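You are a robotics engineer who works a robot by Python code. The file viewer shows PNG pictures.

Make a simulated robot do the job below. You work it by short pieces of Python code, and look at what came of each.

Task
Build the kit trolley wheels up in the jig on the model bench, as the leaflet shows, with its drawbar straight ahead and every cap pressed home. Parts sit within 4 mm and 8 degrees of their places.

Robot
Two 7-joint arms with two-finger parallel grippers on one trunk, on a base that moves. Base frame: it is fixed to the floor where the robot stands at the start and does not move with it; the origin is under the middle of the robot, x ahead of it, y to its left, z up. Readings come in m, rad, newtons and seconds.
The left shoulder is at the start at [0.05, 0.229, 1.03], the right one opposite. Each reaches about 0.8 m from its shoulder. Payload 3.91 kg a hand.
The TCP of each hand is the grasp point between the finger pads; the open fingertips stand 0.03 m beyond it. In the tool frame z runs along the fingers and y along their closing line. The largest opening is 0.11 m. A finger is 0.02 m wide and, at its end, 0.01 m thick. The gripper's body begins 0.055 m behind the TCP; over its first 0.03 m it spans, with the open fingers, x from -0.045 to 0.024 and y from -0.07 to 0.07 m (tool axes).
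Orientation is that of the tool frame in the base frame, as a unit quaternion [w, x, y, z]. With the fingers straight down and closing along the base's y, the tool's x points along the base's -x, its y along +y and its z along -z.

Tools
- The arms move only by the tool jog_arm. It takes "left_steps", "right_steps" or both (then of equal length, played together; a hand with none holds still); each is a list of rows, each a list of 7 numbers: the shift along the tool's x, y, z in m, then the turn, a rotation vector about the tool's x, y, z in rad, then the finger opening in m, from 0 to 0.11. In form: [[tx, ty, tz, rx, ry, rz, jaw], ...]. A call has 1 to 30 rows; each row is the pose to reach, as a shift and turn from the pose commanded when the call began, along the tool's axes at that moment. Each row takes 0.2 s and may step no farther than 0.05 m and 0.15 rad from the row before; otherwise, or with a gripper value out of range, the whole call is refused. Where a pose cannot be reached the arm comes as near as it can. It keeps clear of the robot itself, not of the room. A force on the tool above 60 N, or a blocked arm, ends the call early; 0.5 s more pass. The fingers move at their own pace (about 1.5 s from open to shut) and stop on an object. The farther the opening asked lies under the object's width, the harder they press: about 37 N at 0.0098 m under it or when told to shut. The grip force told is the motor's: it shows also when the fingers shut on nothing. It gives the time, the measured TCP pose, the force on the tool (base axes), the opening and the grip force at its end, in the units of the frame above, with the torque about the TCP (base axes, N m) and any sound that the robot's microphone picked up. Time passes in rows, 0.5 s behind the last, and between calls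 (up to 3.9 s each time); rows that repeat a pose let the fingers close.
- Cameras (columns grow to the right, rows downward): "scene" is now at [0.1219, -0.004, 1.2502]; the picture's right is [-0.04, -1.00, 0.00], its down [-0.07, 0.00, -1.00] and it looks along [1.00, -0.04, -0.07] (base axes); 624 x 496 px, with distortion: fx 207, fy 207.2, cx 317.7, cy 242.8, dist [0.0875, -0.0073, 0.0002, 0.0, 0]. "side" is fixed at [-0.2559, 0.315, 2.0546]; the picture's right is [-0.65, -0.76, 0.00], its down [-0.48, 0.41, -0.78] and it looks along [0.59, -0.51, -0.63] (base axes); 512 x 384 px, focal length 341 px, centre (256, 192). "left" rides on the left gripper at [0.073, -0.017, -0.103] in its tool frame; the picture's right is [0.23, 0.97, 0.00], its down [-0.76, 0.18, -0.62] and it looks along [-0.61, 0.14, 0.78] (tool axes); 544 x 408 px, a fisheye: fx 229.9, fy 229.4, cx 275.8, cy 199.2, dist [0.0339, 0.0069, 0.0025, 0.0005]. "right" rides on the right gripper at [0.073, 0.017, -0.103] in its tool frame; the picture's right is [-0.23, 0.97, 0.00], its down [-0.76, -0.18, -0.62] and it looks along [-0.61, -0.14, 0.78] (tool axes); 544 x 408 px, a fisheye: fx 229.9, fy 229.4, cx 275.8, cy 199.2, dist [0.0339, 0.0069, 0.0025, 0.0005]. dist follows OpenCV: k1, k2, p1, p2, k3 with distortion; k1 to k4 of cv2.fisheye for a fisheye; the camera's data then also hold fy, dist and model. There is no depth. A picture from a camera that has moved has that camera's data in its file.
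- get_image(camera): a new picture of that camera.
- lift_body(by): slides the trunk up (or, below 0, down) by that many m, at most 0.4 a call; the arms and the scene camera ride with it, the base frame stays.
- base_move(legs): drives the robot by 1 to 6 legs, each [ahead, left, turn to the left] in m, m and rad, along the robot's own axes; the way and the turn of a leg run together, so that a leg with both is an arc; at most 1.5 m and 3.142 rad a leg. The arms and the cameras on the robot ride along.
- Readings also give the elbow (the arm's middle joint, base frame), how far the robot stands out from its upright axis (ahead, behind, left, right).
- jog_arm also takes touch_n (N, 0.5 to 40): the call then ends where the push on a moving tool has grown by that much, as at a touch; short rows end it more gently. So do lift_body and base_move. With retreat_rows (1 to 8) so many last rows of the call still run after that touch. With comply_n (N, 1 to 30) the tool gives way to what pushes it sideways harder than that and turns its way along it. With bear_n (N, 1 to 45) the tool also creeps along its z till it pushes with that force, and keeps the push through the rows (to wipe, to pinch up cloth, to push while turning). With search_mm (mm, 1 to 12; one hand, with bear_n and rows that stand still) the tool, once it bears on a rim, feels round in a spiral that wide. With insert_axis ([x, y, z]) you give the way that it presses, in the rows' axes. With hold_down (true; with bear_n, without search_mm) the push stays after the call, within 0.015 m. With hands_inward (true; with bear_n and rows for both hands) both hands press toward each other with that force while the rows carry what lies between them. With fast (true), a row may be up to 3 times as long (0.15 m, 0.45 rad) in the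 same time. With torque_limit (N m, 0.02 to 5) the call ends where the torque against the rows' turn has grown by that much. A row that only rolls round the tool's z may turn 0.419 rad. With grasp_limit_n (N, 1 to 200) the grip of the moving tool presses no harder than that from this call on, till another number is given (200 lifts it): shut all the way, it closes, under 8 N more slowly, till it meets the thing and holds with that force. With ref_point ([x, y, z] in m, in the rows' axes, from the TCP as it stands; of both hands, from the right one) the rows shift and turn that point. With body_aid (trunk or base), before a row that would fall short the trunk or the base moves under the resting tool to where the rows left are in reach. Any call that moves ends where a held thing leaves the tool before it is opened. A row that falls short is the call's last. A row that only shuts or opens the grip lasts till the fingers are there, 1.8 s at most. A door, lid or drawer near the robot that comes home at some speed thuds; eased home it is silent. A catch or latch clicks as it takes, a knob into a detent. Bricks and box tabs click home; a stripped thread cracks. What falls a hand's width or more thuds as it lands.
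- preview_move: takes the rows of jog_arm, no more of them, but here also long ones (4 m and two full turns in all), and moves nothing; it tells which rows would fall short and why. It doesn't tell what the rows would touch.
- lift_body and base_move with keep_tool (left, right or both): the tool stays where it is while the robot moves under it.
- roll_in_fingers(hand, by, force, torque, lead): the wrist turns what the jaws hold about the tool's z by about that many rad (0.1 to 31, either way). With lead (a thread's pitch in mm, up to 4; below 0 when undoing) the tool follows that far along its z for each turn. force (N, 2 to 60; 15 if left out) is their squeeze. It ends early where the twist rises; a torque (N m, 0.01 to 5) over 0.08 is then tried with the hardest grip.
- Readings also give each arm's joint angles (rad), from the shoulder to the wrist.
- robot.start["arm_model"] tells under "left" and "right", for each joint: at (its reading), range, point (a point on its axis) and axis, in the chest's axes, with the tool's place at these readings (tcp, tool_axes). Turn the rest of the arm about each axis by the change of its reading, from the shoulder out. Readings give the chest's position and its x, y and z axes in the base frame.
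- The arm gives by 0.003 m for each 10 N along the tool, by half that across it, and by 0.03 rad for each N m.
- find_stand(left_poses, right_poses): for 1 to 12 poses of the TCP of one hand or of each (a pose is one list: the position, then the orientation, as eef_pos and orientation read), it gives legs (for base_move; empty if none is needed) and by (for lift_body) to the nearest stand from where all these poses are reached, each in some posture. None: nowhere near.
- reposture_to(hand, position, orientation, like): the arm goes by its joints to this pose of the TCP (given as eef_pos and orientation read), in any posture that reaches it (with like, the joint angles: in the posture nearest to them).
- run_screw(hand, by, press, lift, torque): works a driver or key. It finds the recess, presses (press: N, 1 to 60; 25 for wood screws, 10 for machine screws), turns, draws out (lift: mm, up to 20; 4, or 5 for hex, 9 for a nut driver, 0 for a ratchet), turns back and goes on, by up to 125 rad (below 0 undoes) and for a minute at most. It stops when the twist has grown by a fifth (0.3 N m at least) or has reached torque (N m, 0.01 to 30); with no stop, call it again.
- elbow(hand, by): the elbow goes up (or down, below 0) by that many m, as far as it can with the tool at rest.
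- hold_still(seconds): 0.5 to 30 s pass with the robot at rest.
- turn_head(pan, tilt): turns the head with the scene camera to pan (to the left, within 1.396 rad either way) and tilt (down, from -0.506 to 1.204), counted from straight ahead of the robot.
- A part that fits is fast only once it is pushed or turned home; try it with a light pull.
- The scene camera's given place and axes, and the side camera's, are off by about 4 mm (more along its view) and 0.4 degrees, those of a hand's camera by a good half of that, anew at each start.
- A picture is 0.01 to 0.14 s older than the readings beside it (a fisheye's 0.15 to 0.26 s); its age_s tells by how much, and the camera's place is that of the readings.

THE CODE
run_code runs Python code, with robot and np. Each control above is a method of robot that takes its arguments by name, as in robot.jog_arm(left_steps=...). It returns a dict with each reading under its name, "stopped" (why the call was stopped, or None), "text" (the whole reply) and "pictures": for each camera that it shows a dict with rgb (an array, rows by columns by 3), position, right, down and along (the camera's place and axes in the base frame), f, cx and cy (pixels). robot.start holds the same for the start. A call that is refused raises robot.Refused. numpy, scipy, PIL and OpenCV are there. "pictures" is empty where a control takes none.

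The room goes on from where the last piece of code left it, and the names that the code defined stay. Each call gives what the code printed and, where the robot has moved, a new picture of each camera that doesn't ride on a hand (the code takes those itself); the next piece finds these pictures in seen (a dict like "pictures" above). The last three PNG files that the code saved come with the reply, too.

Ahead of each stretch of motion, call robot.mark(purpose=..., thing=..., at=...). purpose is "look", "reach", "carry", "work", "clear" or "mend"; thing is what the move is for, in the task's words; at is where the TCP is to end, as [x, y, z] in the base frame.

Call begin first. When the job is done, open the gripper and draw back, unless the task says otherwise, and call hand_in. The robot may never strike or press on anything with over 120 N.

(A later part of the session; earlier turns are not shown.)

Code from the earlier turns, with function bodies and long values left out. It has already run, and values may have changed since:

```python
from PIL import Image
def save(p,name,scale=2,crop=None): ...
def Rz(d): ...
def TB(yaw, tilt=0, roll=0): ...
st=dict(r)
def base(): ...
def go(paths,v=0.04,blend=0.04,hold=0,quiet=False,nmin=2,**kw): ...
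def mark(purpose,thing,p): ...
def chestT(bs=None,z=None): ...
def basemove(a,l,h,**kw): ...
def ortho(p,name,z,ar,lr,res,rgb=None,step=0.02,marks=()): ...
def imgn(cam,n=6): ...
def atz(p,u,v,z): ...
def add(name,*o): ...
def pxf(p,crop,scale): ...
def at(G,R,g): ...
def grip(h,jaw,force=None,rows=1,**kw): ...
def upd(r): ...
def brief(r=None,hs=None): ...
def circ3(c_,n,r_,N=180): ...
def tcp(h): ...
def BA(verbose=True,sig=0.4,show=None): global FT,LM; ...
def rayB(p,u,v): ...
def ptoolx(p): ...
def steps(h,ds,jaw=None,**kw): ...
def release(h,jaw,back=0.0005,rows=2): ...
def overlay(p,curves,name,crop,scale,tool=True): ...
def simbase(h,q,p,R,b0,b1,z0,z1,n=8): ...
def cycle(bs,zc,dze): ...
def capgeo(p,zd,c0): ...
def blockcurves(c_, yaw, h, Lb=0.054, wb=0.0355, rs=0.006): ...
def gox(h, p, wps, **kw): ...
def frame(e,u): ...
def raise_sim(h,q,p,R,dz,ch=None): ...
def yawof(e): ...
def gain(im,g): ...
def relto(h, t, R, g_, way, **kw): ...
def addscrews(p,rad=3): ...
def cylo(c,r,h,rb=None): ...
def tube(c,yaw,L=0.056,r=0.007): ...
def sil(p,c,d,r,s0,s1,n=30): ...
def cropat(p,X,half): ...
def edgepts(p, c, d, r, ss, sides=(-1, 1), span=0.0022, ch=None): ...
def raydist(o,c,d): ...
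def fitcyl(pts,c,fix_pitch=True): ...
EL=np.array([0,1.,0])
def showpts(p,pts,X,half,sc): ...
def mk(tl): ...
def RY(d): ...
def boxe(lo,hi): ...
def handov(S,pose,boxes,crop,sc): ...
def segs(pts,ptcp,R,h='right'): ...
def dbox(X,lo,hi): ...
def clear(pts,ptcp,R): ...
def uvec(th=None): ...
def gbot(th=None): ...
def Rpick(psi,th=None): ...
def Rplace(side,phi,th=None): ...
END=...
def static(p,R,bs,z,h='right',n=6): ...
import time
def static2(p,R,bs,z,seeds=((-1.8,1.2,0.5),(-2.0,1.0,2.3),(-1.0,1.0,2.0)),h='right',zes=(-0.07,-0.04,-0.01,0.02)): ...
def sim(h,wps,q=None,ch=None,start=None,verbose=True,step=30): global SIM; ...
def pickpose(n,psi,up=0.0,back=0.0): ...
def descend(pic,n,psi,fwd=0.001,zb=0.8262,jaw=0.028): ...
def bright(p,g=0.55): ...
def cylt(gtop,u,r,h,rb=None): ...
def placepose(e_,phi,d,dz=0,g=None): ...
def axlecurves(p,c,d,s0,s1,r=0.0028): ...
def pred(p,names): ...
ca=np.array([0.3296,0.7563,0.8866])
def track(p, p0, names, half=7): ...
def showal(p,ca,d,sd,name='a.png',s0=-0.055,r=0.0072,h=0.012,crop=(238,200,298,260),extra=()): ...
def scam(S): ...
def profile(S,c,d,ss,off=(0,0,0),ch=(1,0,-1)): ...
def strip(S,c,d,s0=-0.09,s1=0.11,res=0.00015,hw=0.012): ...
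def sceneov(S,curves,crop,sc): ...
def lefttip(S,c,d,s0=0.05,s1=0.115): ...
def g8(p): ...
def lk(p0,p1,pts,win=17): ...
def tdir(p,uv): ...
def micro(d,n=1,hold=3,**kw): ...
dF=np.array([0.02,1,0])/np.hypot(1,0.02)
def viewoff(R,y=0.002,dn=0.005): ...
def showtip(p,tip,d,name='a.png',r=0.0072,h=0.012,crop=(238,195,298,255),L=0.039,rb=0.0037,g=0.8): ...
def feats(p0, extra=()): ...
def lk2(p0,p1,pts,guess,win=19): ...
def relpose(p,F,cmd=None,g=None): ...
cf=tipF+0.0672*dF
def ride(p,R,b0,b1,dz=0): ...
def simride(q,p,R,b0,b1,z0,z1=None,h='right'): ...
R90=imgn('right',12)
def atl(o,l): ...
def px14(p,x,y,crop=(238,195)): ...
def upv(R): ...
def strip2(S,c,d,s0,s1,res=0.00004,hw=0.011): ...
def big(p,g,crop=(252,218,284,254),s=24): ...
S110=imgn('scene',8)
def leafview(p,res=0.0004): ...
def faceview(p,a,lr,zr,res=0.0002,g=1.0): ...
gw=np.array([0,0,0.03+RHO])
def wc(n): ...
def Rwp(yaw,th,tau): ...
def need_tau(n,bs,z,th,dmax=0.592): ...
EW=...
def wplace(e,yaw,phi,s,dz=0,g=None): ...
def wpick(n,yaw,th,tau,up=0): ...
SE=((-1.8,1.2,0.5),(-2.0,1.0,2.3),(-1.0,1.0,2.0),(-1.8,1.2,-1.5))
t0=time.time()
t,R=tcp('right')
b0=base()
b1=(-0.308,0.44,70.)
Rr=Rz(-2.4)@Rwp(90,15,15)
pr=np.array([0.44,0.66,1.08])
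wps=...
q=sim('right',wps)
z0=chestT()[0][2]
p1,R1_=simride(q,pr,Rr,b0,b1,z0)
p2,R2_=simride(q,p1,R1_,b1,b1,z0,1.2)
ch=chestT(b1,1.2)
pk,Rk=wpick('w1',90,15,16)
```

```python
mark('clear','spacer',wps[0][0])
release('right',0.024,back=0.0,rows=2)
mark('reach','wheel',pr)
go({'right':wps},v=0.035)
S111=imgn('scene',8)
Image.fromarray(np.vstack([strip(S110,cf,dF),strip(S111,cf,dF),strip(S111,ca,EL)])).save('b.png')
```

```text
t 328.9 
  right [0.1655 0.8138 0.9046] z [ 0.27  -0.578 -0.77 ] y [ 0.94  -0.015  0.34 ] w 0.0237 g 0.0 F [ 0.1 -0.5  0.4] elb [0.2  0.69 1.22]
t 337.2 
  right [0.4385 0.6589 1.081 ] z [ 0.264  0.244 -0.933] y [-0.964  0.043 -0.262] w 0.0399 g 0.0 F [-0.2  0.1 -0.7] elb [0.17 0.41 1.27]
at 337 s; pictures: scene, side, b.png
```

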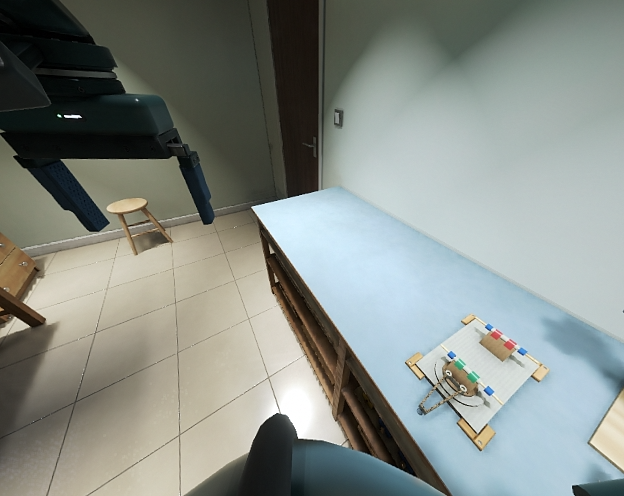

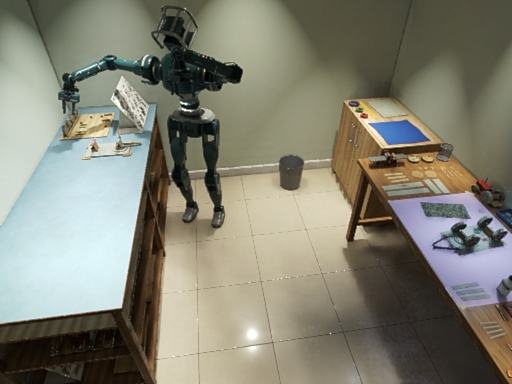

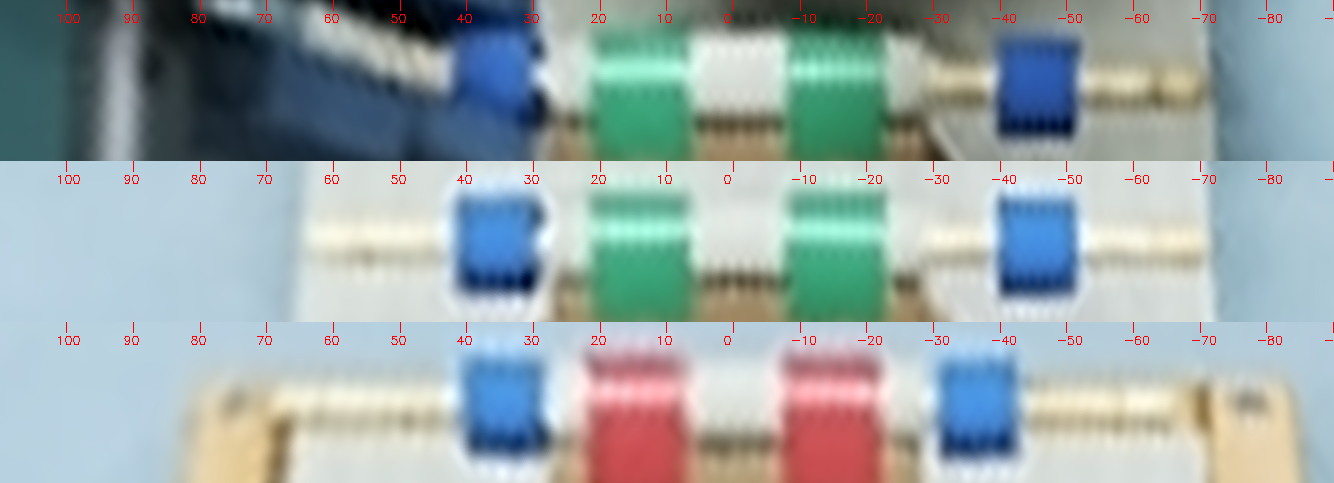

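```python
t,R=tcp('right');q=np.array(st['right_joint angles']);z0=chestT()[0][2];print(z0)
p1,R1_=simride(q,t,R,base(),b1,z0);p2,R2_=simride(q,p1,R1_,b1,b1,z0,1.2)
mark('reach','wheel',p2)
r=basemove(*b1);print(base())
if not r['stopped']:
    r=upd(robot.lift_body(by=float(1.2-chestT()[0][2])));brief(r);print(chestT()[0])
R112=imgn('right',10);S112=imgn('scene',8)
save(R112['sh'][::-1,::-1],'a.png',3,(20,140,524,408));f=pxf(R112,(20,140),3)
pred(R112,['w1','w2','w3','w4','red1','red2','red3','red4','sBR','sBL'])
```

```text
1.2783
ride {'leaf': 0.127, 'wall': 0.12, 'back': 0.204, 'bench': 0.291, 'obj': 0.23} -> [0.441 0.501 1.081]
ride {'leaf': 0.049, 'wall': 0.12, 'back': 0.204, 'bench': 0.213, 'obj': 0.175} -> [0.441 0.501 1.003]
t 339.3 
  right [0.4448 0.4985 1.0806] z [ 0.255  0.254 -0.933] y [-0.965  0.006 -0.262] w 0.0399 g 0.1 F [ 0.5  0.8 -0.7] elb [0.19 0.24 1.28]
stands out [0.432, 0.295, 0.474, 0.738]
(np.float64(-0.3083624716872584), np.float64(0.43800130827992334), np.float64(70.24147565271284))
t 340.8 
  right [0.4453 0.4975 1.0034] z [ 0.255  0.254 -0.933] y [-0.965  0.006 -0.262] w 0.0399 g 0.0 F [ 0.9 -0.5 -0.5] elb [0.18 0.24 1.2 ]
[-0.3062  0.4409  1.1986]
w1 939 484
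w2 1032 682
w3 1138 917
w4 1245 1165
red1 286 767
red2 956 959
red3 868 1282
red4 552 1373
sBR 503 297
sBL 516 138
at 341 s; pictures: scene, side, a.png
```

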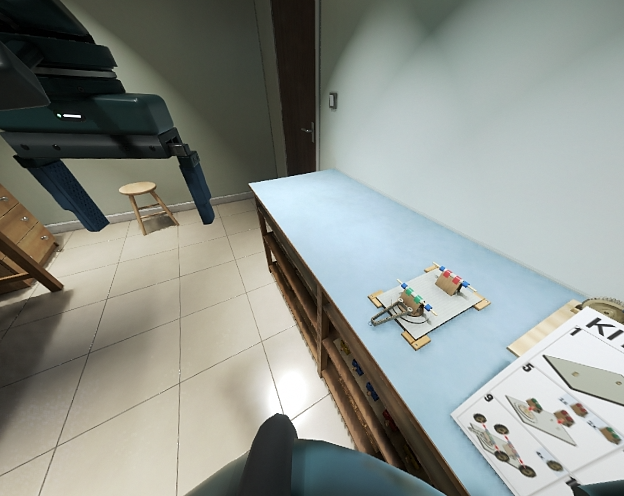

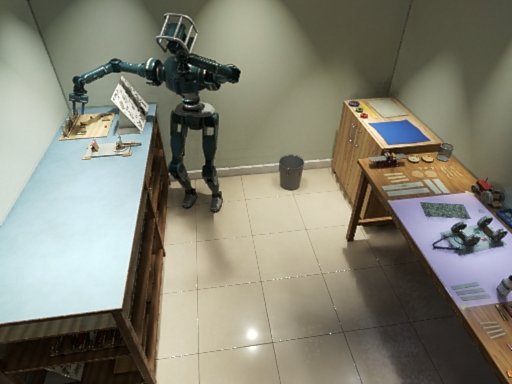

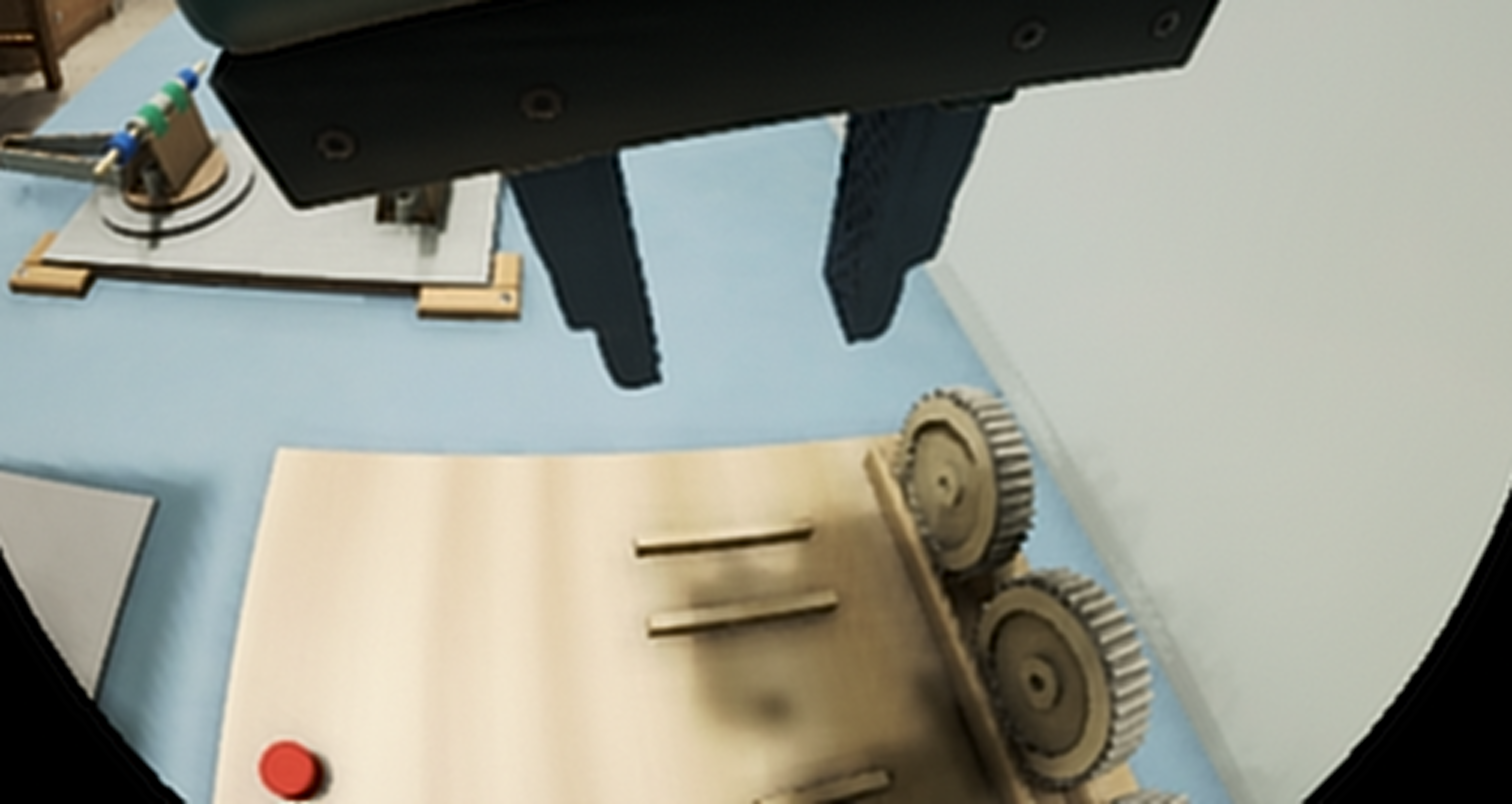

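```python
add('w1',f(944,483));add('w2',f(1039,682));add('red1',f(288,765));add('sBR',f(507,297))
t0=time.time();BA(show=['w1','w2']);print(time.time()-t0,R112['ex'])
pk,Rk=wpick('w1',90,15,16)
pre=pk-0.035*Rk[:,2]
t,R=ptoolx(R112);print(t,tcp('right')[0])
wps=[(pk-0.075*Rk[:,2]+[-0.02,0,0],Rk,0.04),(pre,Rk,0.04)]
sim('right',wps+[(pk,Rk)])
mark('reach','wheel',pk)
if SIM['ok']:
    gox('right',R112,wps,v=0.03,hold=2)
    R113=imgn('right',10);save(R113['sh'][::-1,::-1],'a.png',3,(20,140,524,408));f=pxf(R113,(20,140),3)
    pred(R113,['w1','w2','w3','red1','red2','sBR','sFR']);print(chestT()[0],st['right_joint angles'])
```

```text
right [ 0.6  3.1 -2.7 -2.6  0.3 -2.5] +- [0.2 0.2 0.3 0.9 0.7 0.7]
w1       [0.5616 0.5198 0.8662] [0.4 0.3 0.4] [0.1, 0.2, 0.4, 0.3, 0.1, 0.1, 0.1, 0.1]
w2       [0.5616 0.4324 0.8661] [0.3 0.2 0.4] [0.3, 0.5, 0.6, 0.2, 0.2, 0.2, 0.2, 0.4]
4.520763158798218 [ 0.0005 -0.0007  0.0003 -0.0007  0.0045  0.0002]
[0.4444 0.4978 1.0021] [0.4453 0.4975 1.0034]
right err 0.0000 {'leaf': 0.037, 'wall': 0.125, 'back': 0.09, 'bench': 0.12, 'obj': 0.049} margin 0.60 dq 0.16 q4 0.64 q6 0.89 q [ 1.38  1.41 -1.93  0.64 -0.95  0.89  1.82] elb [0.23 0.37 1.18]
t 342.8 
  right [0.5464 0.4996 0.9439] z [ 0.267  0.257 -0.929] y [-0.961  0.006 -0.275] w 0.0399 g 0.1 F [-0.6 -0.4  0.7] elb [0.23 0.34 1.19]
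w1 724 419
w2 808 723
w3 933 1124
red1 -114 656
red2 641 1120
sBR 294 198
sFR -141 174
[-0.3061  0.4411  1.1986] [1.464, 1.527, -1.812, 0.808, -1.201, 0.958, 1.96]
at 343 s; pictures: scene, side, a.png
```

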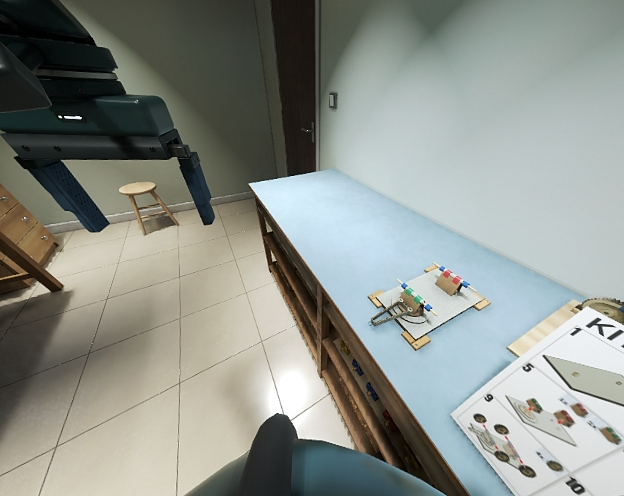

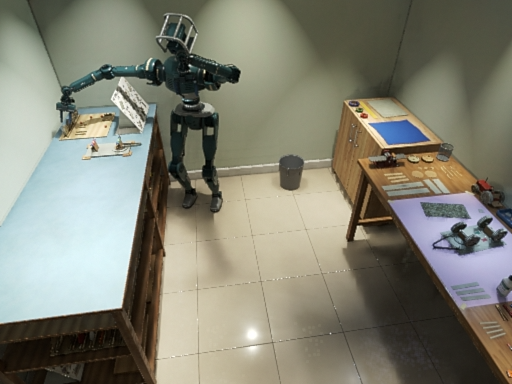

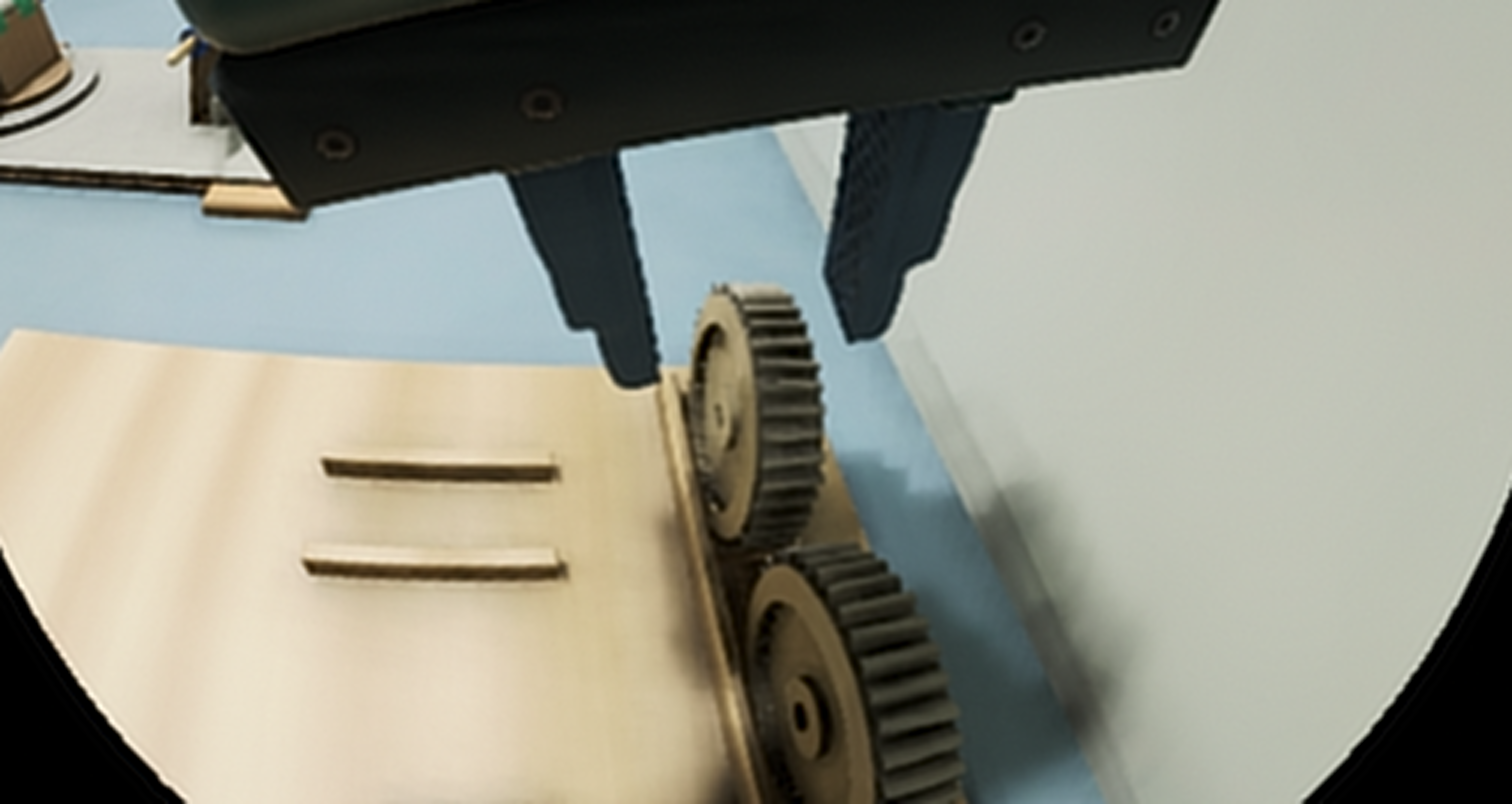

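```python
add('w1',f(719,415));add('w2',f(801,715))
BA(show=['w1','w2']);print(R113['ex']);t,R=ptoolx(R113);print(t)
def wcurves(c,n=np.array([1.,0,0]),hw=0.008,ro=0.0395,rr=0.036,ri=0.0275,front=-1):
    return [circ3(c+front*hw*n,n,ro,60),circ3(c-front*hw*n,n,ro,60),circ3(c+front*hw*n,n,ri,50),circ3(c+front*(hw-0.0014)*n,n,0.009,20)]
cur=wcurves(np.array([0.568,0.5198,0.8662]))+wcurves(np.array([0.568,0.4324,0.8662]))
crop=(230,225,350,408)
Image.fromarray(np.hstack([overlay(bright(R113,0.7),[],None,crop,7),overlay(bright(R113,0.7),cur,None,crop,7,tool=False)])).save('a.png')
```

```text
right [ 0.6  3.2 -2.8 -2.6  0.4 -2.6] +- [0.2 0.2 0.3 0.9 0.7 0.7]
w1       [0.5615 0.5199 0.8663] [0.3 0.3 0.4] [0.2, 0.4, 0.3, 0.1, 0.1, 0.1, 0.1, 0.1]
w2       [0.5615 0.4326 0.8662] [0.3 0.2 0.4] [0.5, 0.6, 0.2, 0.2, 0.2, 0.2, 0.5, 0.3]
[-0.0008 -0.0005 -0.0009  0.0025 -0.0022 -0.0015]
[0.5469 0.4987 0.9435]
at 343 s; pictures: a.png
```

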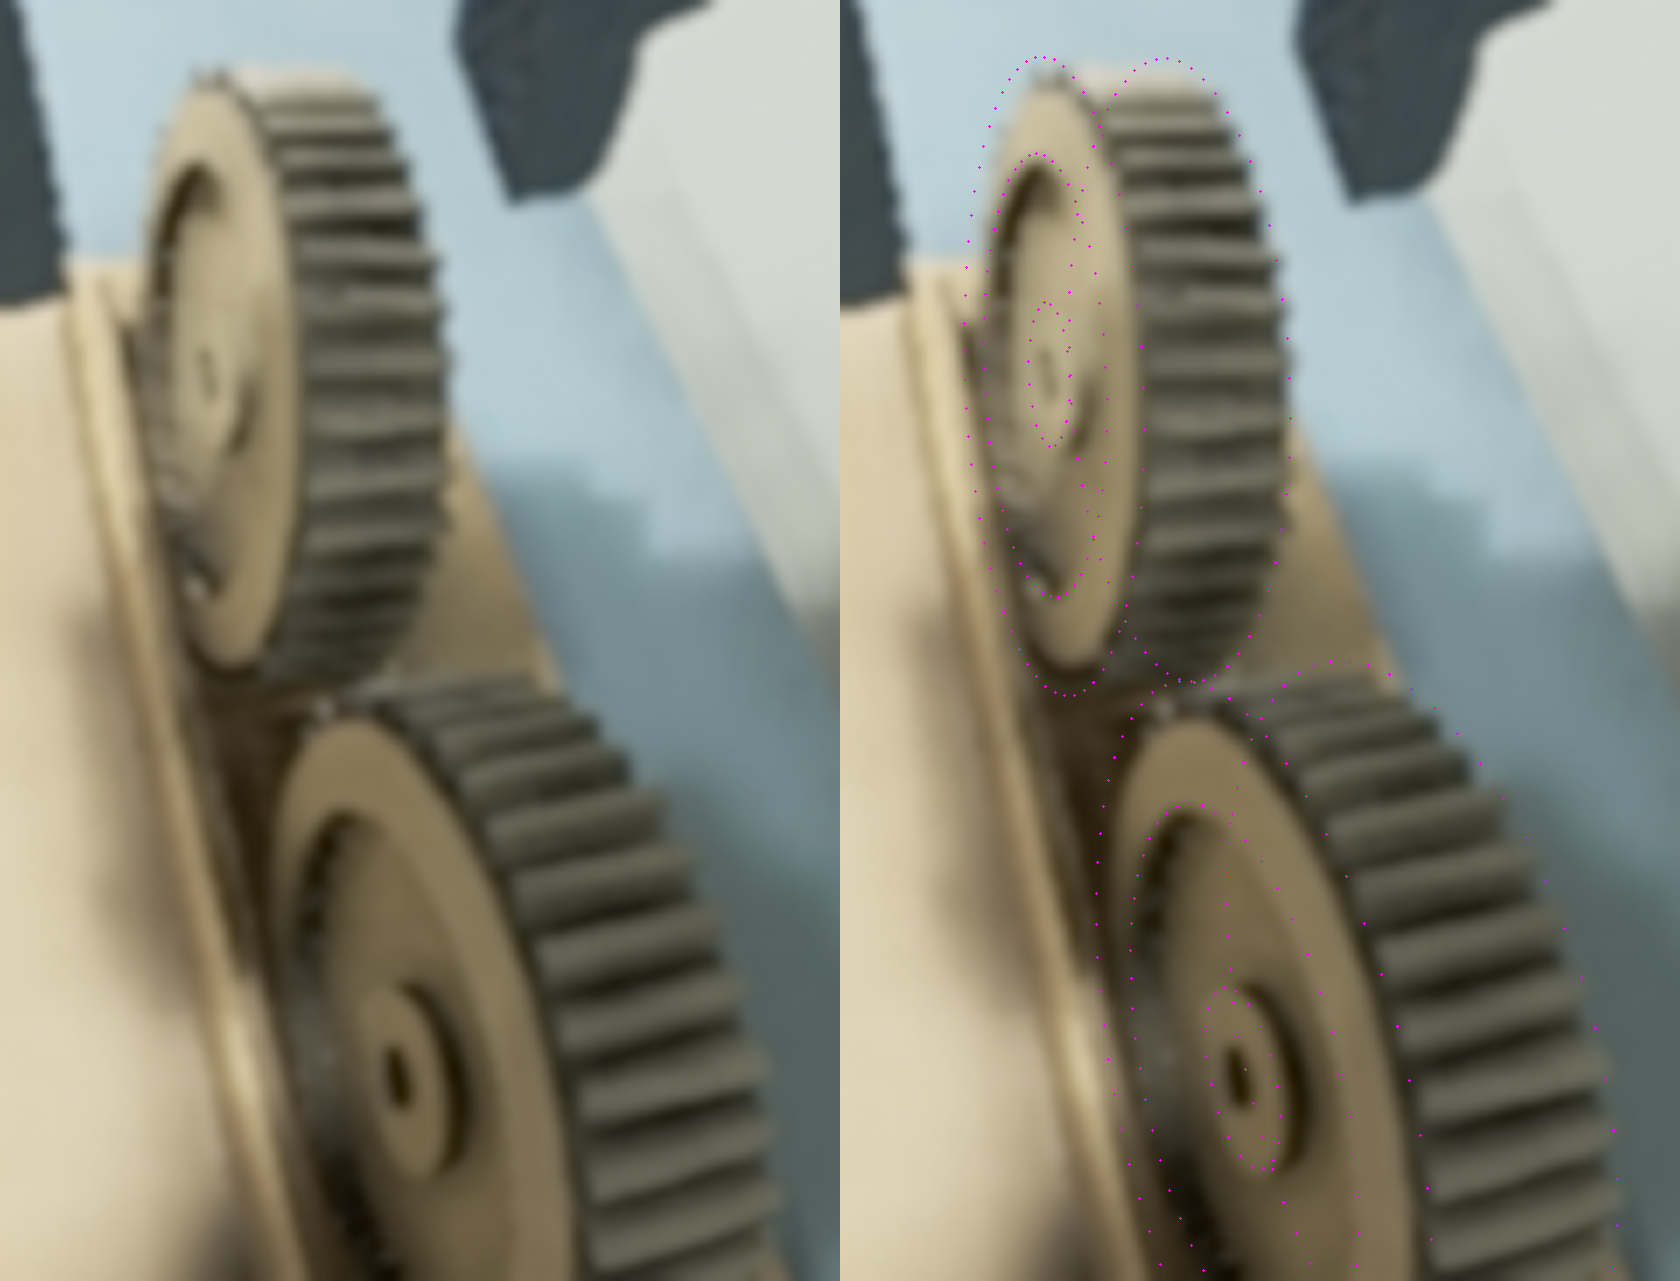

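```python
def lines(az,l0=0.22,l1=0.57): return [np.array([[a,l,z] for l in np.linspace(l0,l1,70)]) for a,z in az]
az=[(0.552,0.838),(0.558,0.838),(0.578,0.838),(0.584,0.838)]
save(R112['sh'][::-1,::-1],'a.png',10,(295,255,395,385))
save(bright(R113,0.7)['sh'][::-1,::-1],'b.png',10,(225,250,335,380))
save(R90['sh'][::-1,::-1],'c.png',5,(100,120,520,408))
```

```text
at 343 s; pictures: a.png, b.png
```

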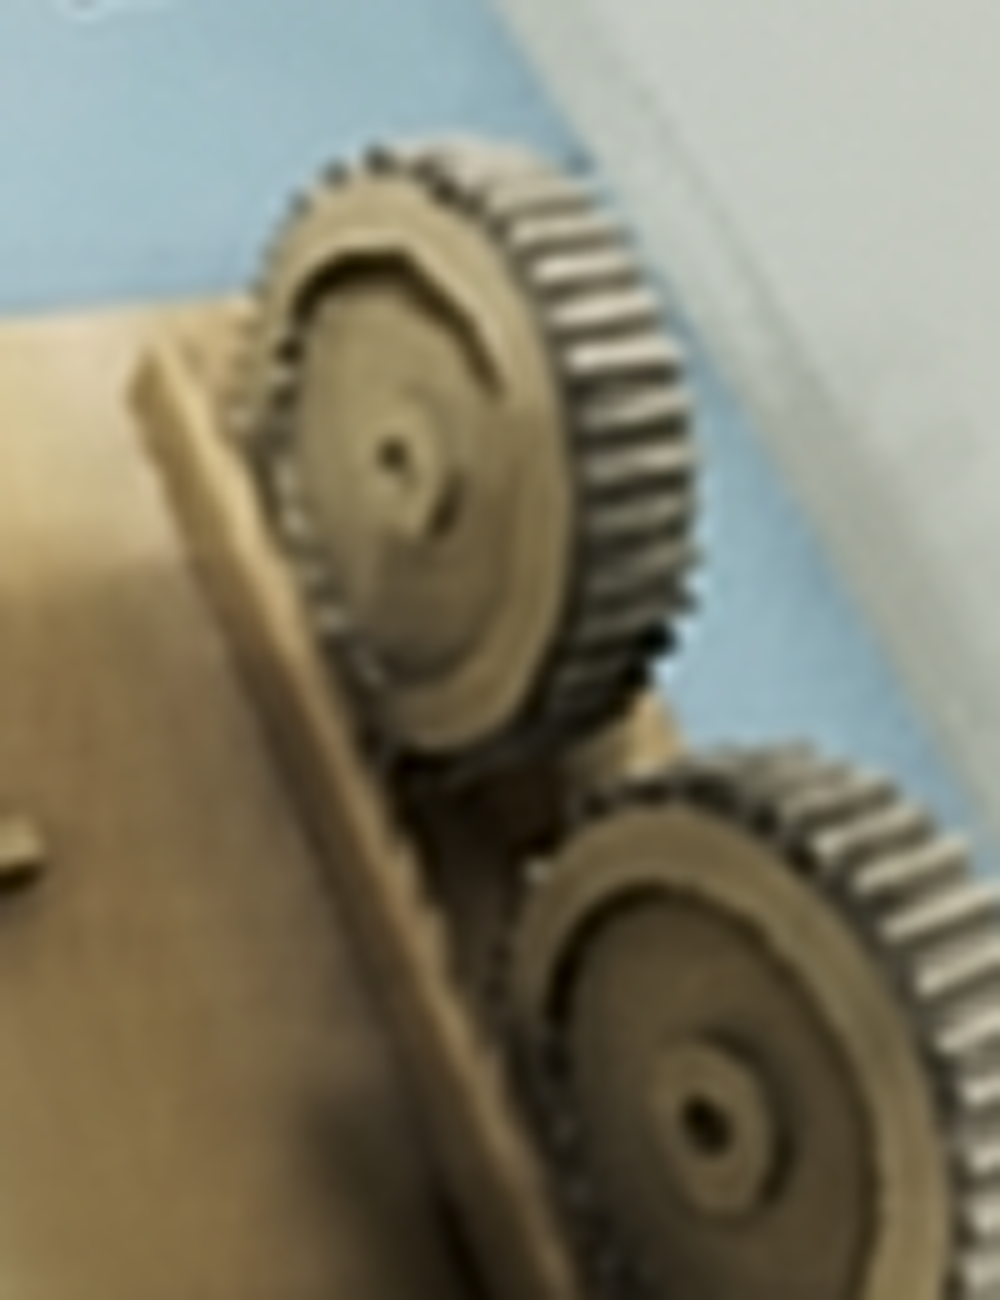

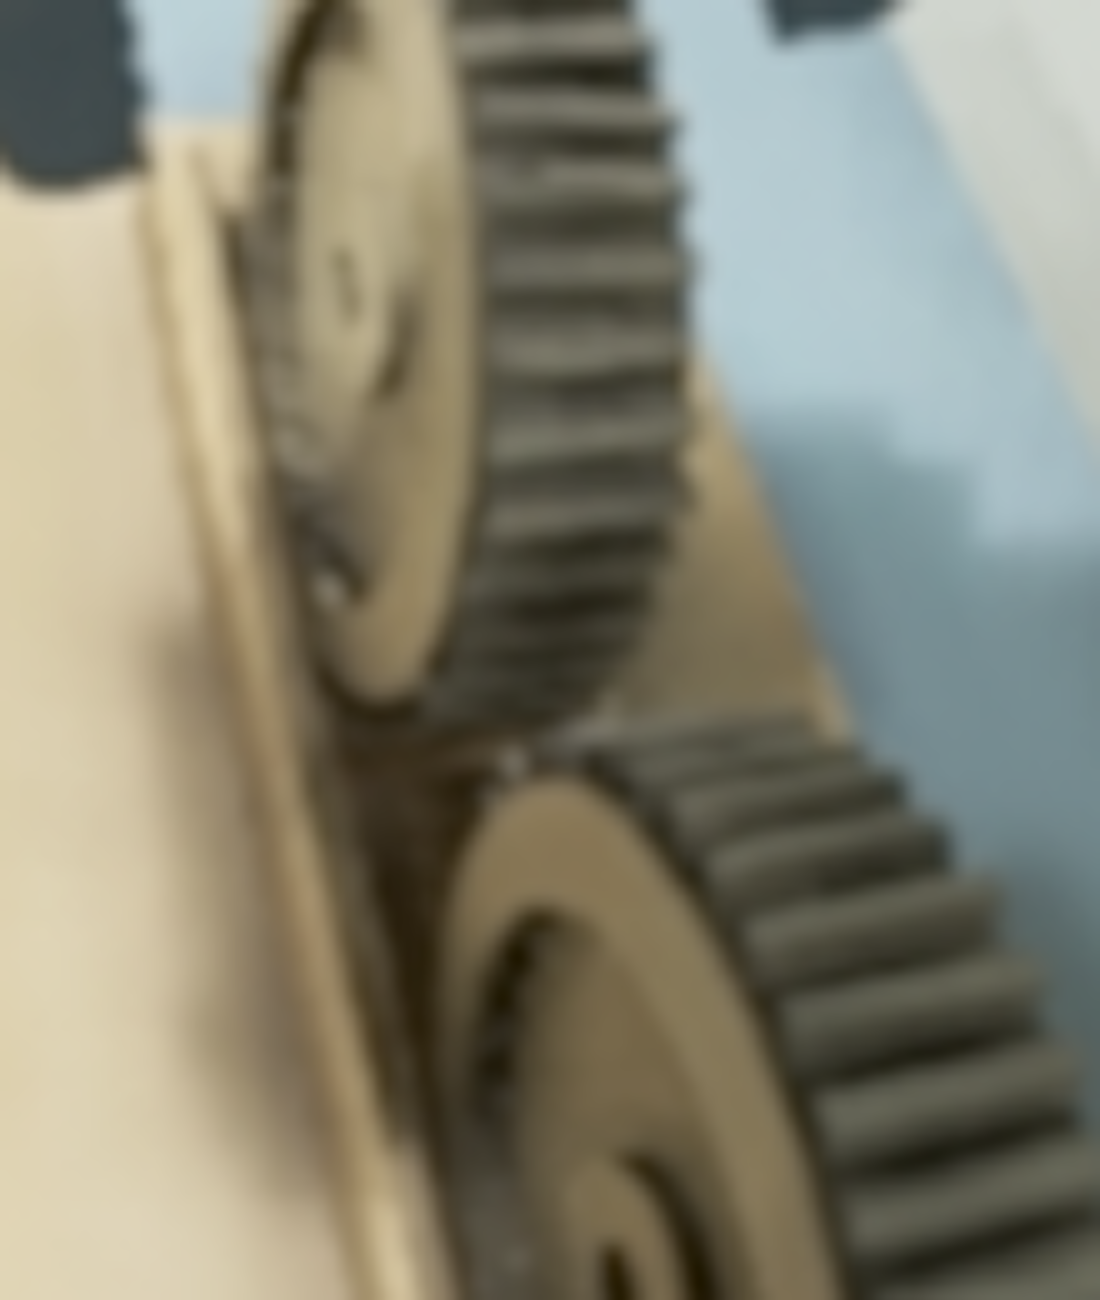

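```python
fa=pxf(R112,(295,255),10);fb=pxf(R113,(225,250),10)
def line_az(obs):
    A=[];b=[]
    for o in obs:
        O,V=rayB(*o);n=np.array([V[2],-V[0]]);n/=np.linalg.norm(n);A.append(n);b.append(n@O[[0,2]])
    return np.linalg.lstsq(np.array(A),np.array(b),rcond=None)[0].round(4)
print('front rail top rear edge',line_az([fa(240,470),fa(400,835),fb(222,250),fb(275,560)]))
print('front rail top front edge',line_az([fa(205,480),fa(385,880),fb(170,260),fb(232,570)]))
print('front rail foot',line_az([fa(160,480),fa(335,880),fb(148,260),fb(208,570)]))
print('back far edge',line_az([fa(672,720),fb(715,380),fb(830,680)]))
print(ortho.__doc__)
for z in(0.838,):
    print(atz(fb(715,380),0.838),atz(fb(715,380),0.85),atz(fb(640,700),0.828))
```

```text
front rail top rear edge [0.5588 0.8374]
front rail top front edge [0.554  0.8371]
front rail foot [0.5547 0.825 ]
back far edge [0.6153 0.8243]
None
Traceback (most recent call last):
  File "code226", line 13, in <module>
    print(atz(fb(715,380),0.838),atz(fb(715,380),0.85),atz(fb(640,700),0.828))
          ~~~^^^^^^^^^^^^^^^^^^^
TypeError: atz() missing 2 required positional arguments: 'v' and 'z'
at 343 s; pictures: none, as the robot has not moved
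```

```python
def wlean(n,tau):
    s,c=np.sin(np.radians(tau)),np.cos(np.radians(tau));return np.array([0.5612+0.0075*c-0.0382*s,LM[n][1],0.828+0.0075*s+0.0382*c])
def wpick(n,th,tau,back=0):
    R=Rwp(90,th,tau);return at(wlean(n,tau),R,gw)-back*R[:,2],R
pk,Rk=wpick('w1',15,13.5)
wps=[(pk-0.028*Rk[:,2],Rk,0.064),(pk,Rk,0.064)]
sim('right',wps)
if SIM['ok']:
    gox('right',R113,wps,v=0.007,blend=0.01,hold=2,touch_n=5)
    R114=imgn('right',10);save(R114['sh'][::-1,::-1],'a.png',3,(20,140,524,408));f=pxf(R114,(20,140),3)
    pred(R114,['w1','w2','sBR']);print(pk)
```

```text
right err 0.0000 {'leaf': 0.036, 'wall': 0.222, 'back': 0.094, 'bench': 0.124, 'obj': 0.052} margin 0.60 dq 0.09 q4 0.64 q6 0.94 q [ 1.35  1.42 -1.86  0.64 -0.98  0.94  1.84] elb [0.23 0.37 1.18]
t 345.2 
  right [0.5471 0.507  0.9129] z [ 0.229  0.264 -0.937] y [-0.971 -0.002 -0.238] w 0.0638 g 0.2 F [ 0.6  1.3 -0.4] elb [0.24 0.36 1.18]
w1 757 365
w2 870 715
sBR 290 161
[0.5488 0.5075 0.912 ]
at 345 s; pictures: scene, side, a.png
```

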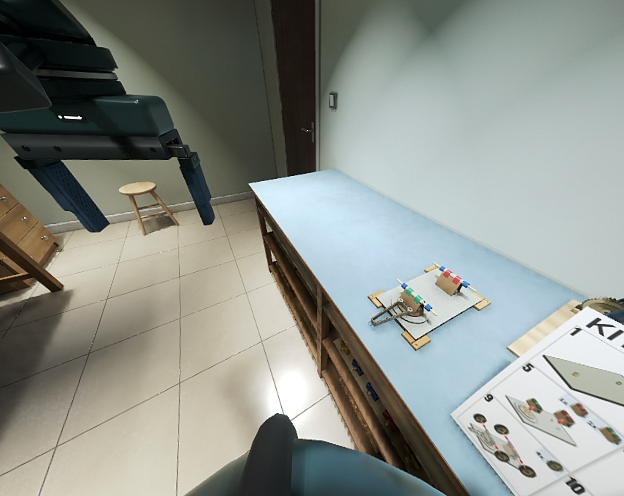

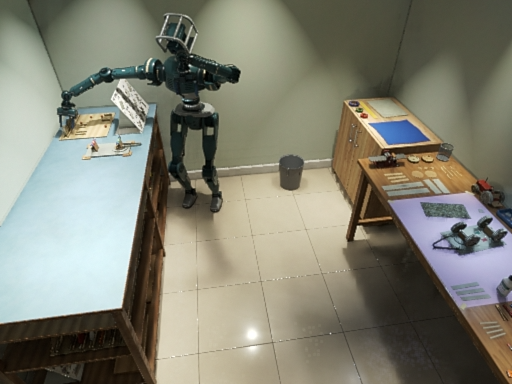

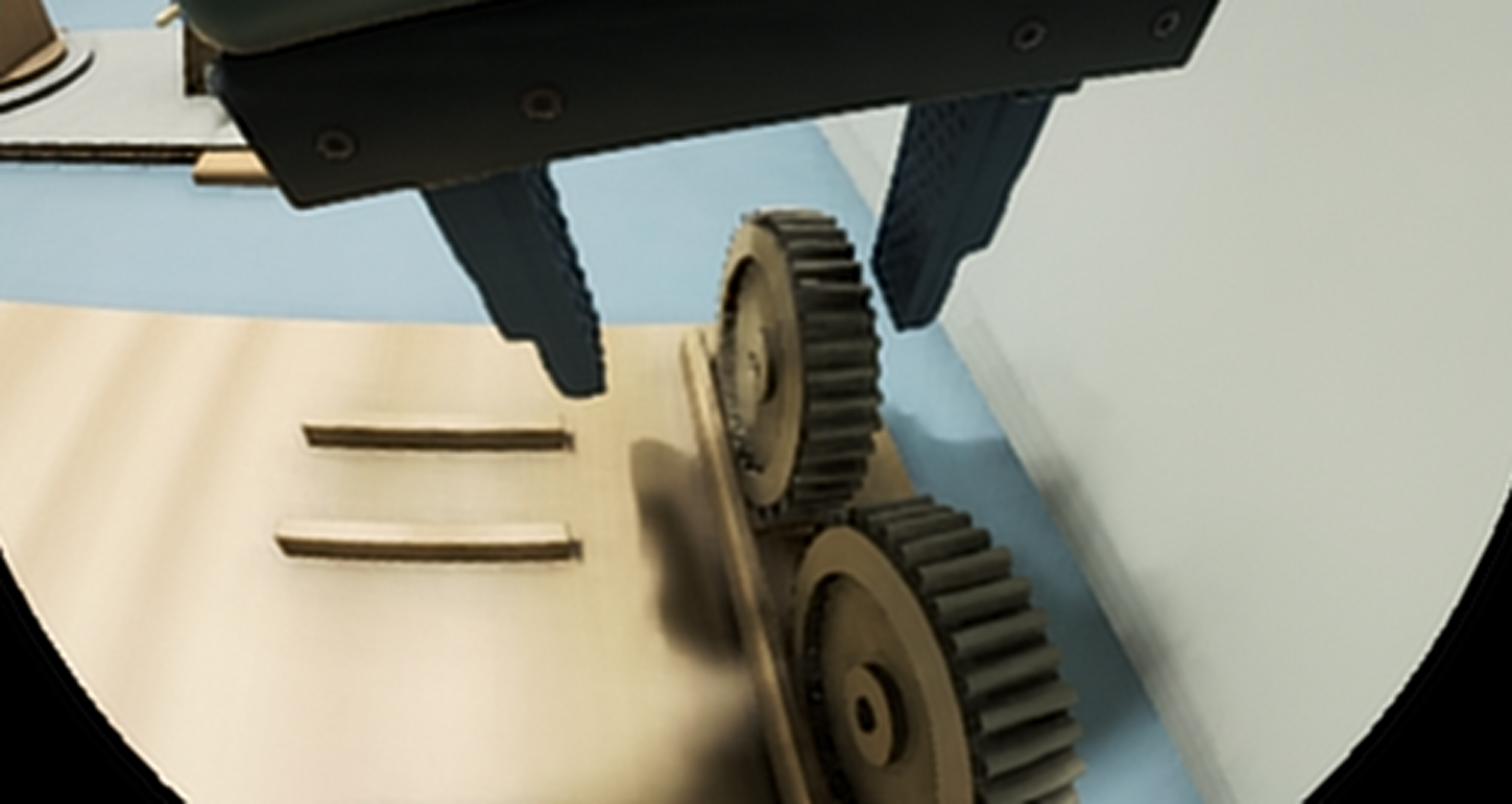

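```python
add('w1',f(753,364));add('w2',f(865,712))
BA(show=['w1','w2'],verbose=False);t,R=ptoolx(R114);print(t,R114['ex'],'wheel centre in tool',R.T@(wlean('w1',13.5)-t))
grip('right',0.0,force=16,rows=1)
r=upd(robot.jog_arm(right_steps=[[0,0,0,0,0,0,0.0]]*2));brief(r)
R115=imgn('right',10);save(R115['sh'][::-1,::-1],'a.png',3,(20,140,524,408));f=pxf(R115,(20,140),3)
```

```text
[0.5478 0.5067 0.9126] [-0.0006 -0.0001 -0.0005  0.0006 -0.0018 -0.0004] wheel centre in tool [-0.0003 -0.0006  0.049 ]
t 348.0 
  right [0.5477 0.5062 0.9135] z [ 0.227  0.262 -0.938] y [-0.972  0.003 -0.234] w 0.019 g 13.1 F [ 3.5 -0.5  1.2] elb [0.23 0.37 1.18]
t 348.5 
  right [0.5476 0.5062 0.9135] z [ 0.223  0.262 -0.939] y [-0.973  0.002 -0.23 ] w 0.0187 g 13.6 F [2.4 0.1 3.5] elb [0.23 0.37 1.18]
at 349 s; pictures: scene, side, a.png
```

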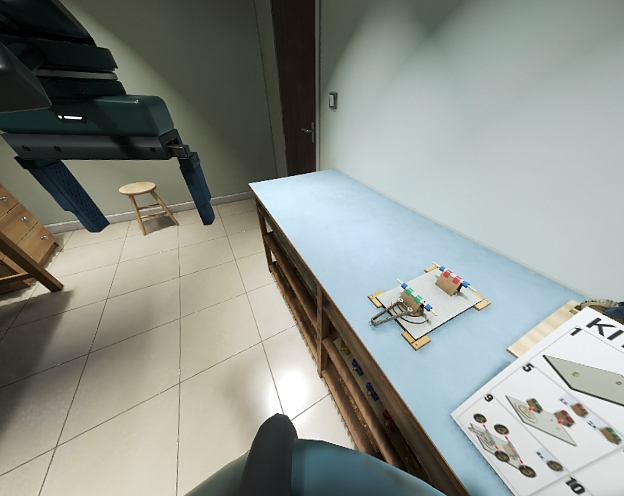

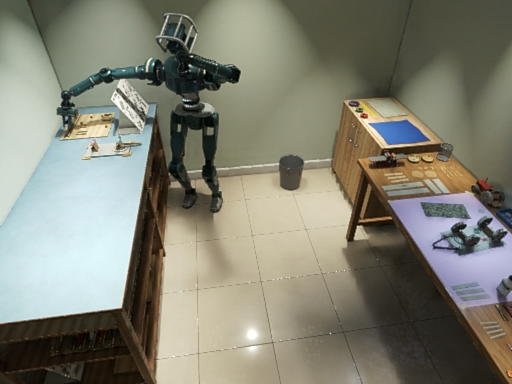

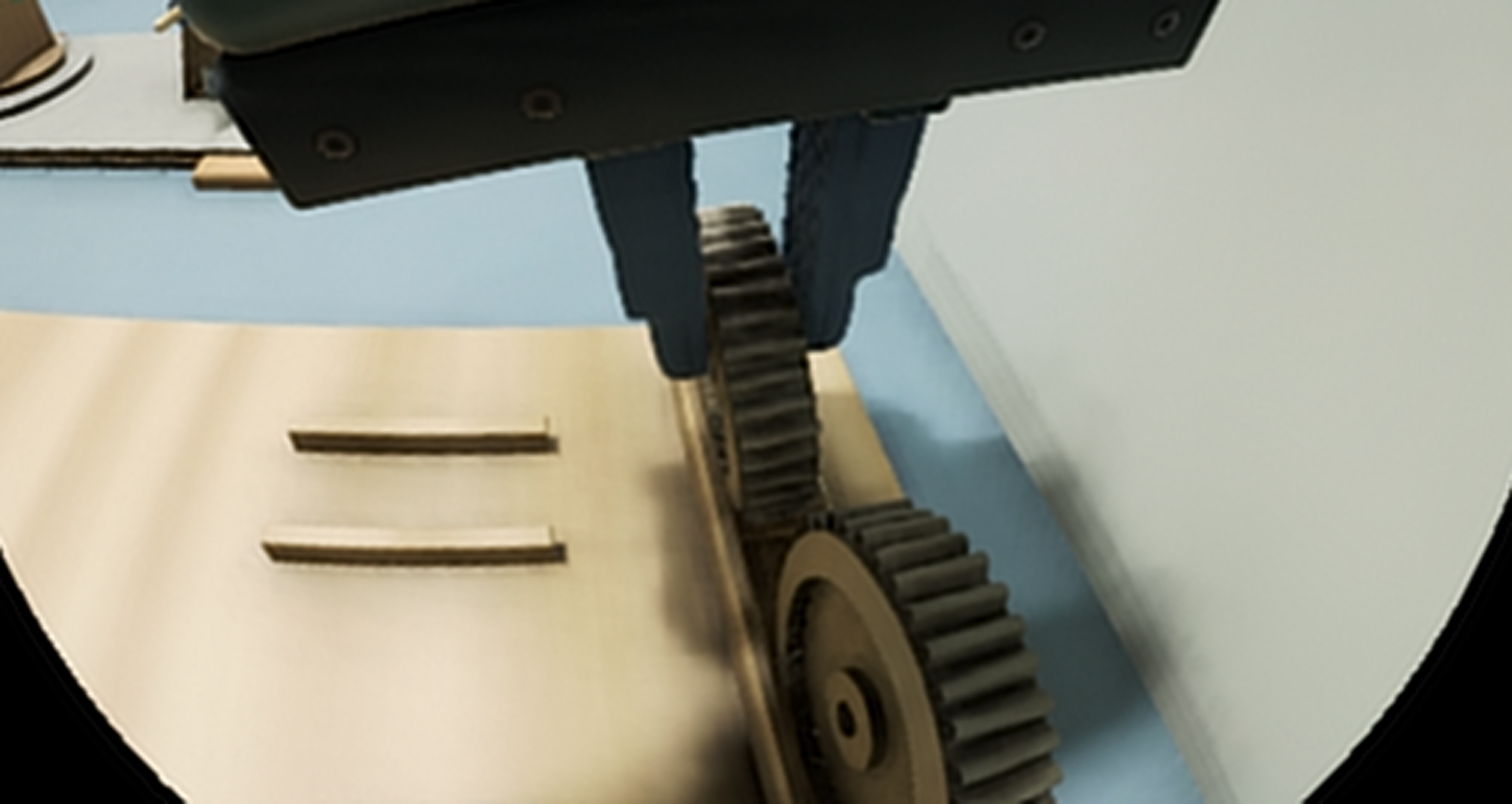

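```python
t,R=tcp('right')
pA,RA=wplace('FR',180,10,0.10)
mark('carry','wheel',pA)
u=np.array([-np.sin(np.radians(9)),0,np.cos(np.radians(9))])
steps('right',[u*s for s in(0.002,0.005,0.009,0.014,0.02,0.027,0.034)])
R116=imgn('right',10);save(R116['sh'][::-1,::-1],'a.png',3,(20,140,524,408));f=pxf(R116,(20,140),3)
```

```text
t 350.4 
  right [0.5422 0.5064 0.9466] z [ 0.232  0.262 -0.937] y [-0.971  0.002 -0.24 ] w 0.018 g 14.5 F [-0.1 -0.3 -0.4] elb [0.23 0.34 1.19]
at 351 s; pictures: scene, side, a.png
```

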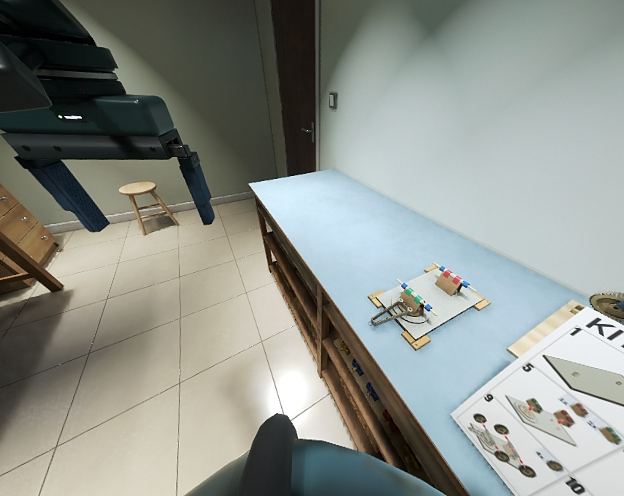

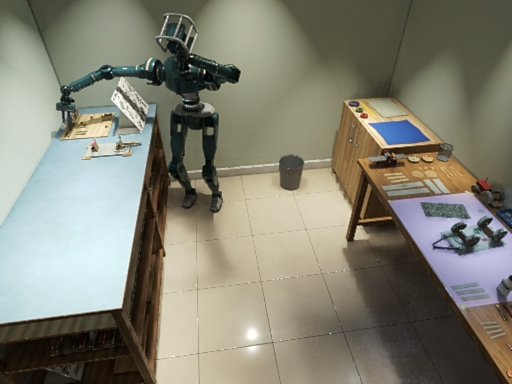

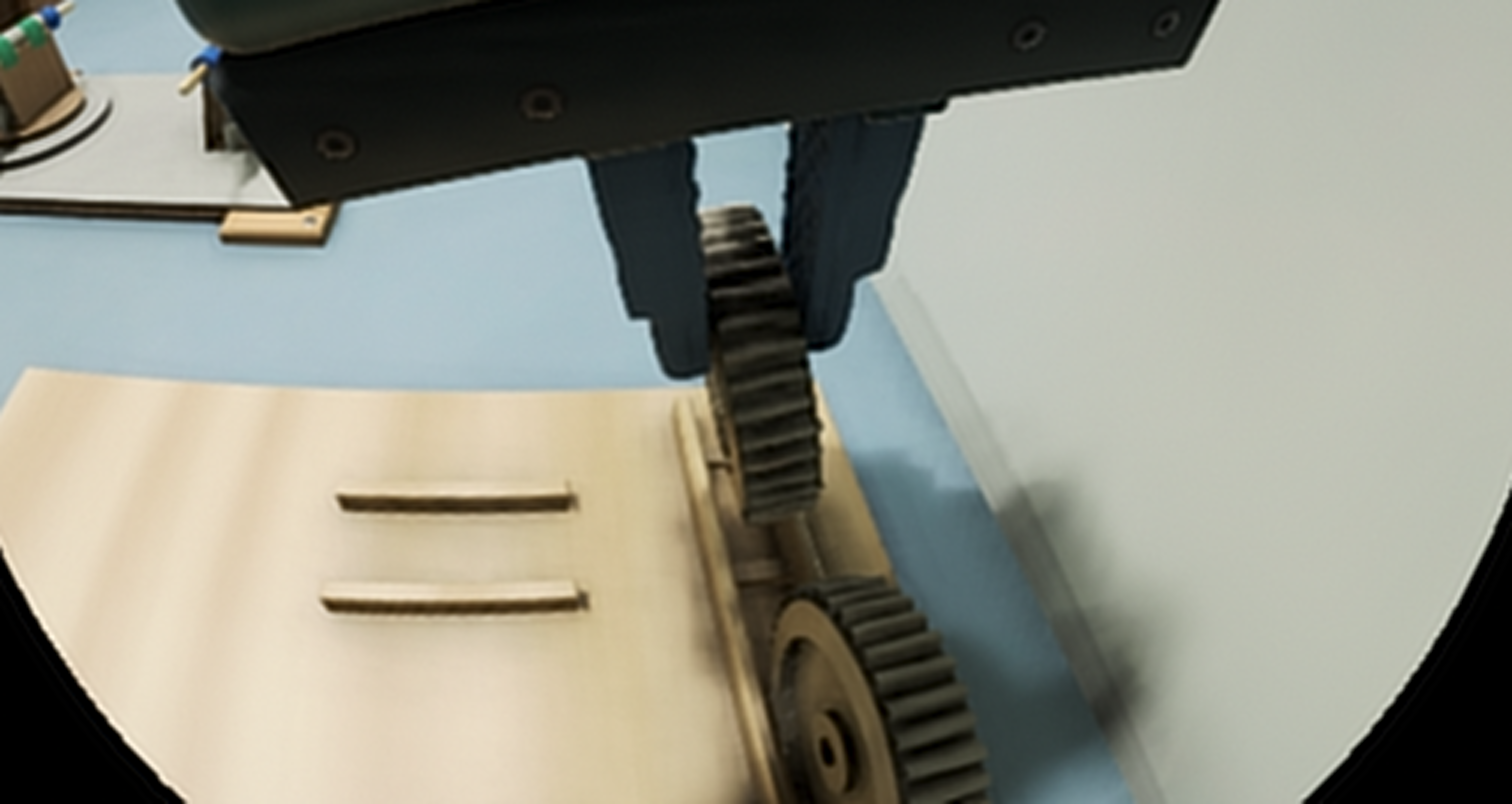

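```python
crop=(235,195,315,325)
def wshow(p,c,n=np.array([0,1.,0]),hw=0.0078,ro=0.0382,g=0.6,extra=[]):
    cur=[circ3(c+hw*n,n,ro,90),circ3(c-hw*n,n,ro,90),circ3(c+hw*n,n,0.0267,50),circ3(c+hw*n,n,0.0034,10)]+extra
    return np.hstack([overlay(bright(p,g),[],None,crop,10),overlay(bright(p,g),cur,None,crop,10)])
Image.fromarray(wshow(R116,np.array([0,0,0.049]))).save('a.png')
```

```text
at 351 s; pictures: a.png
```

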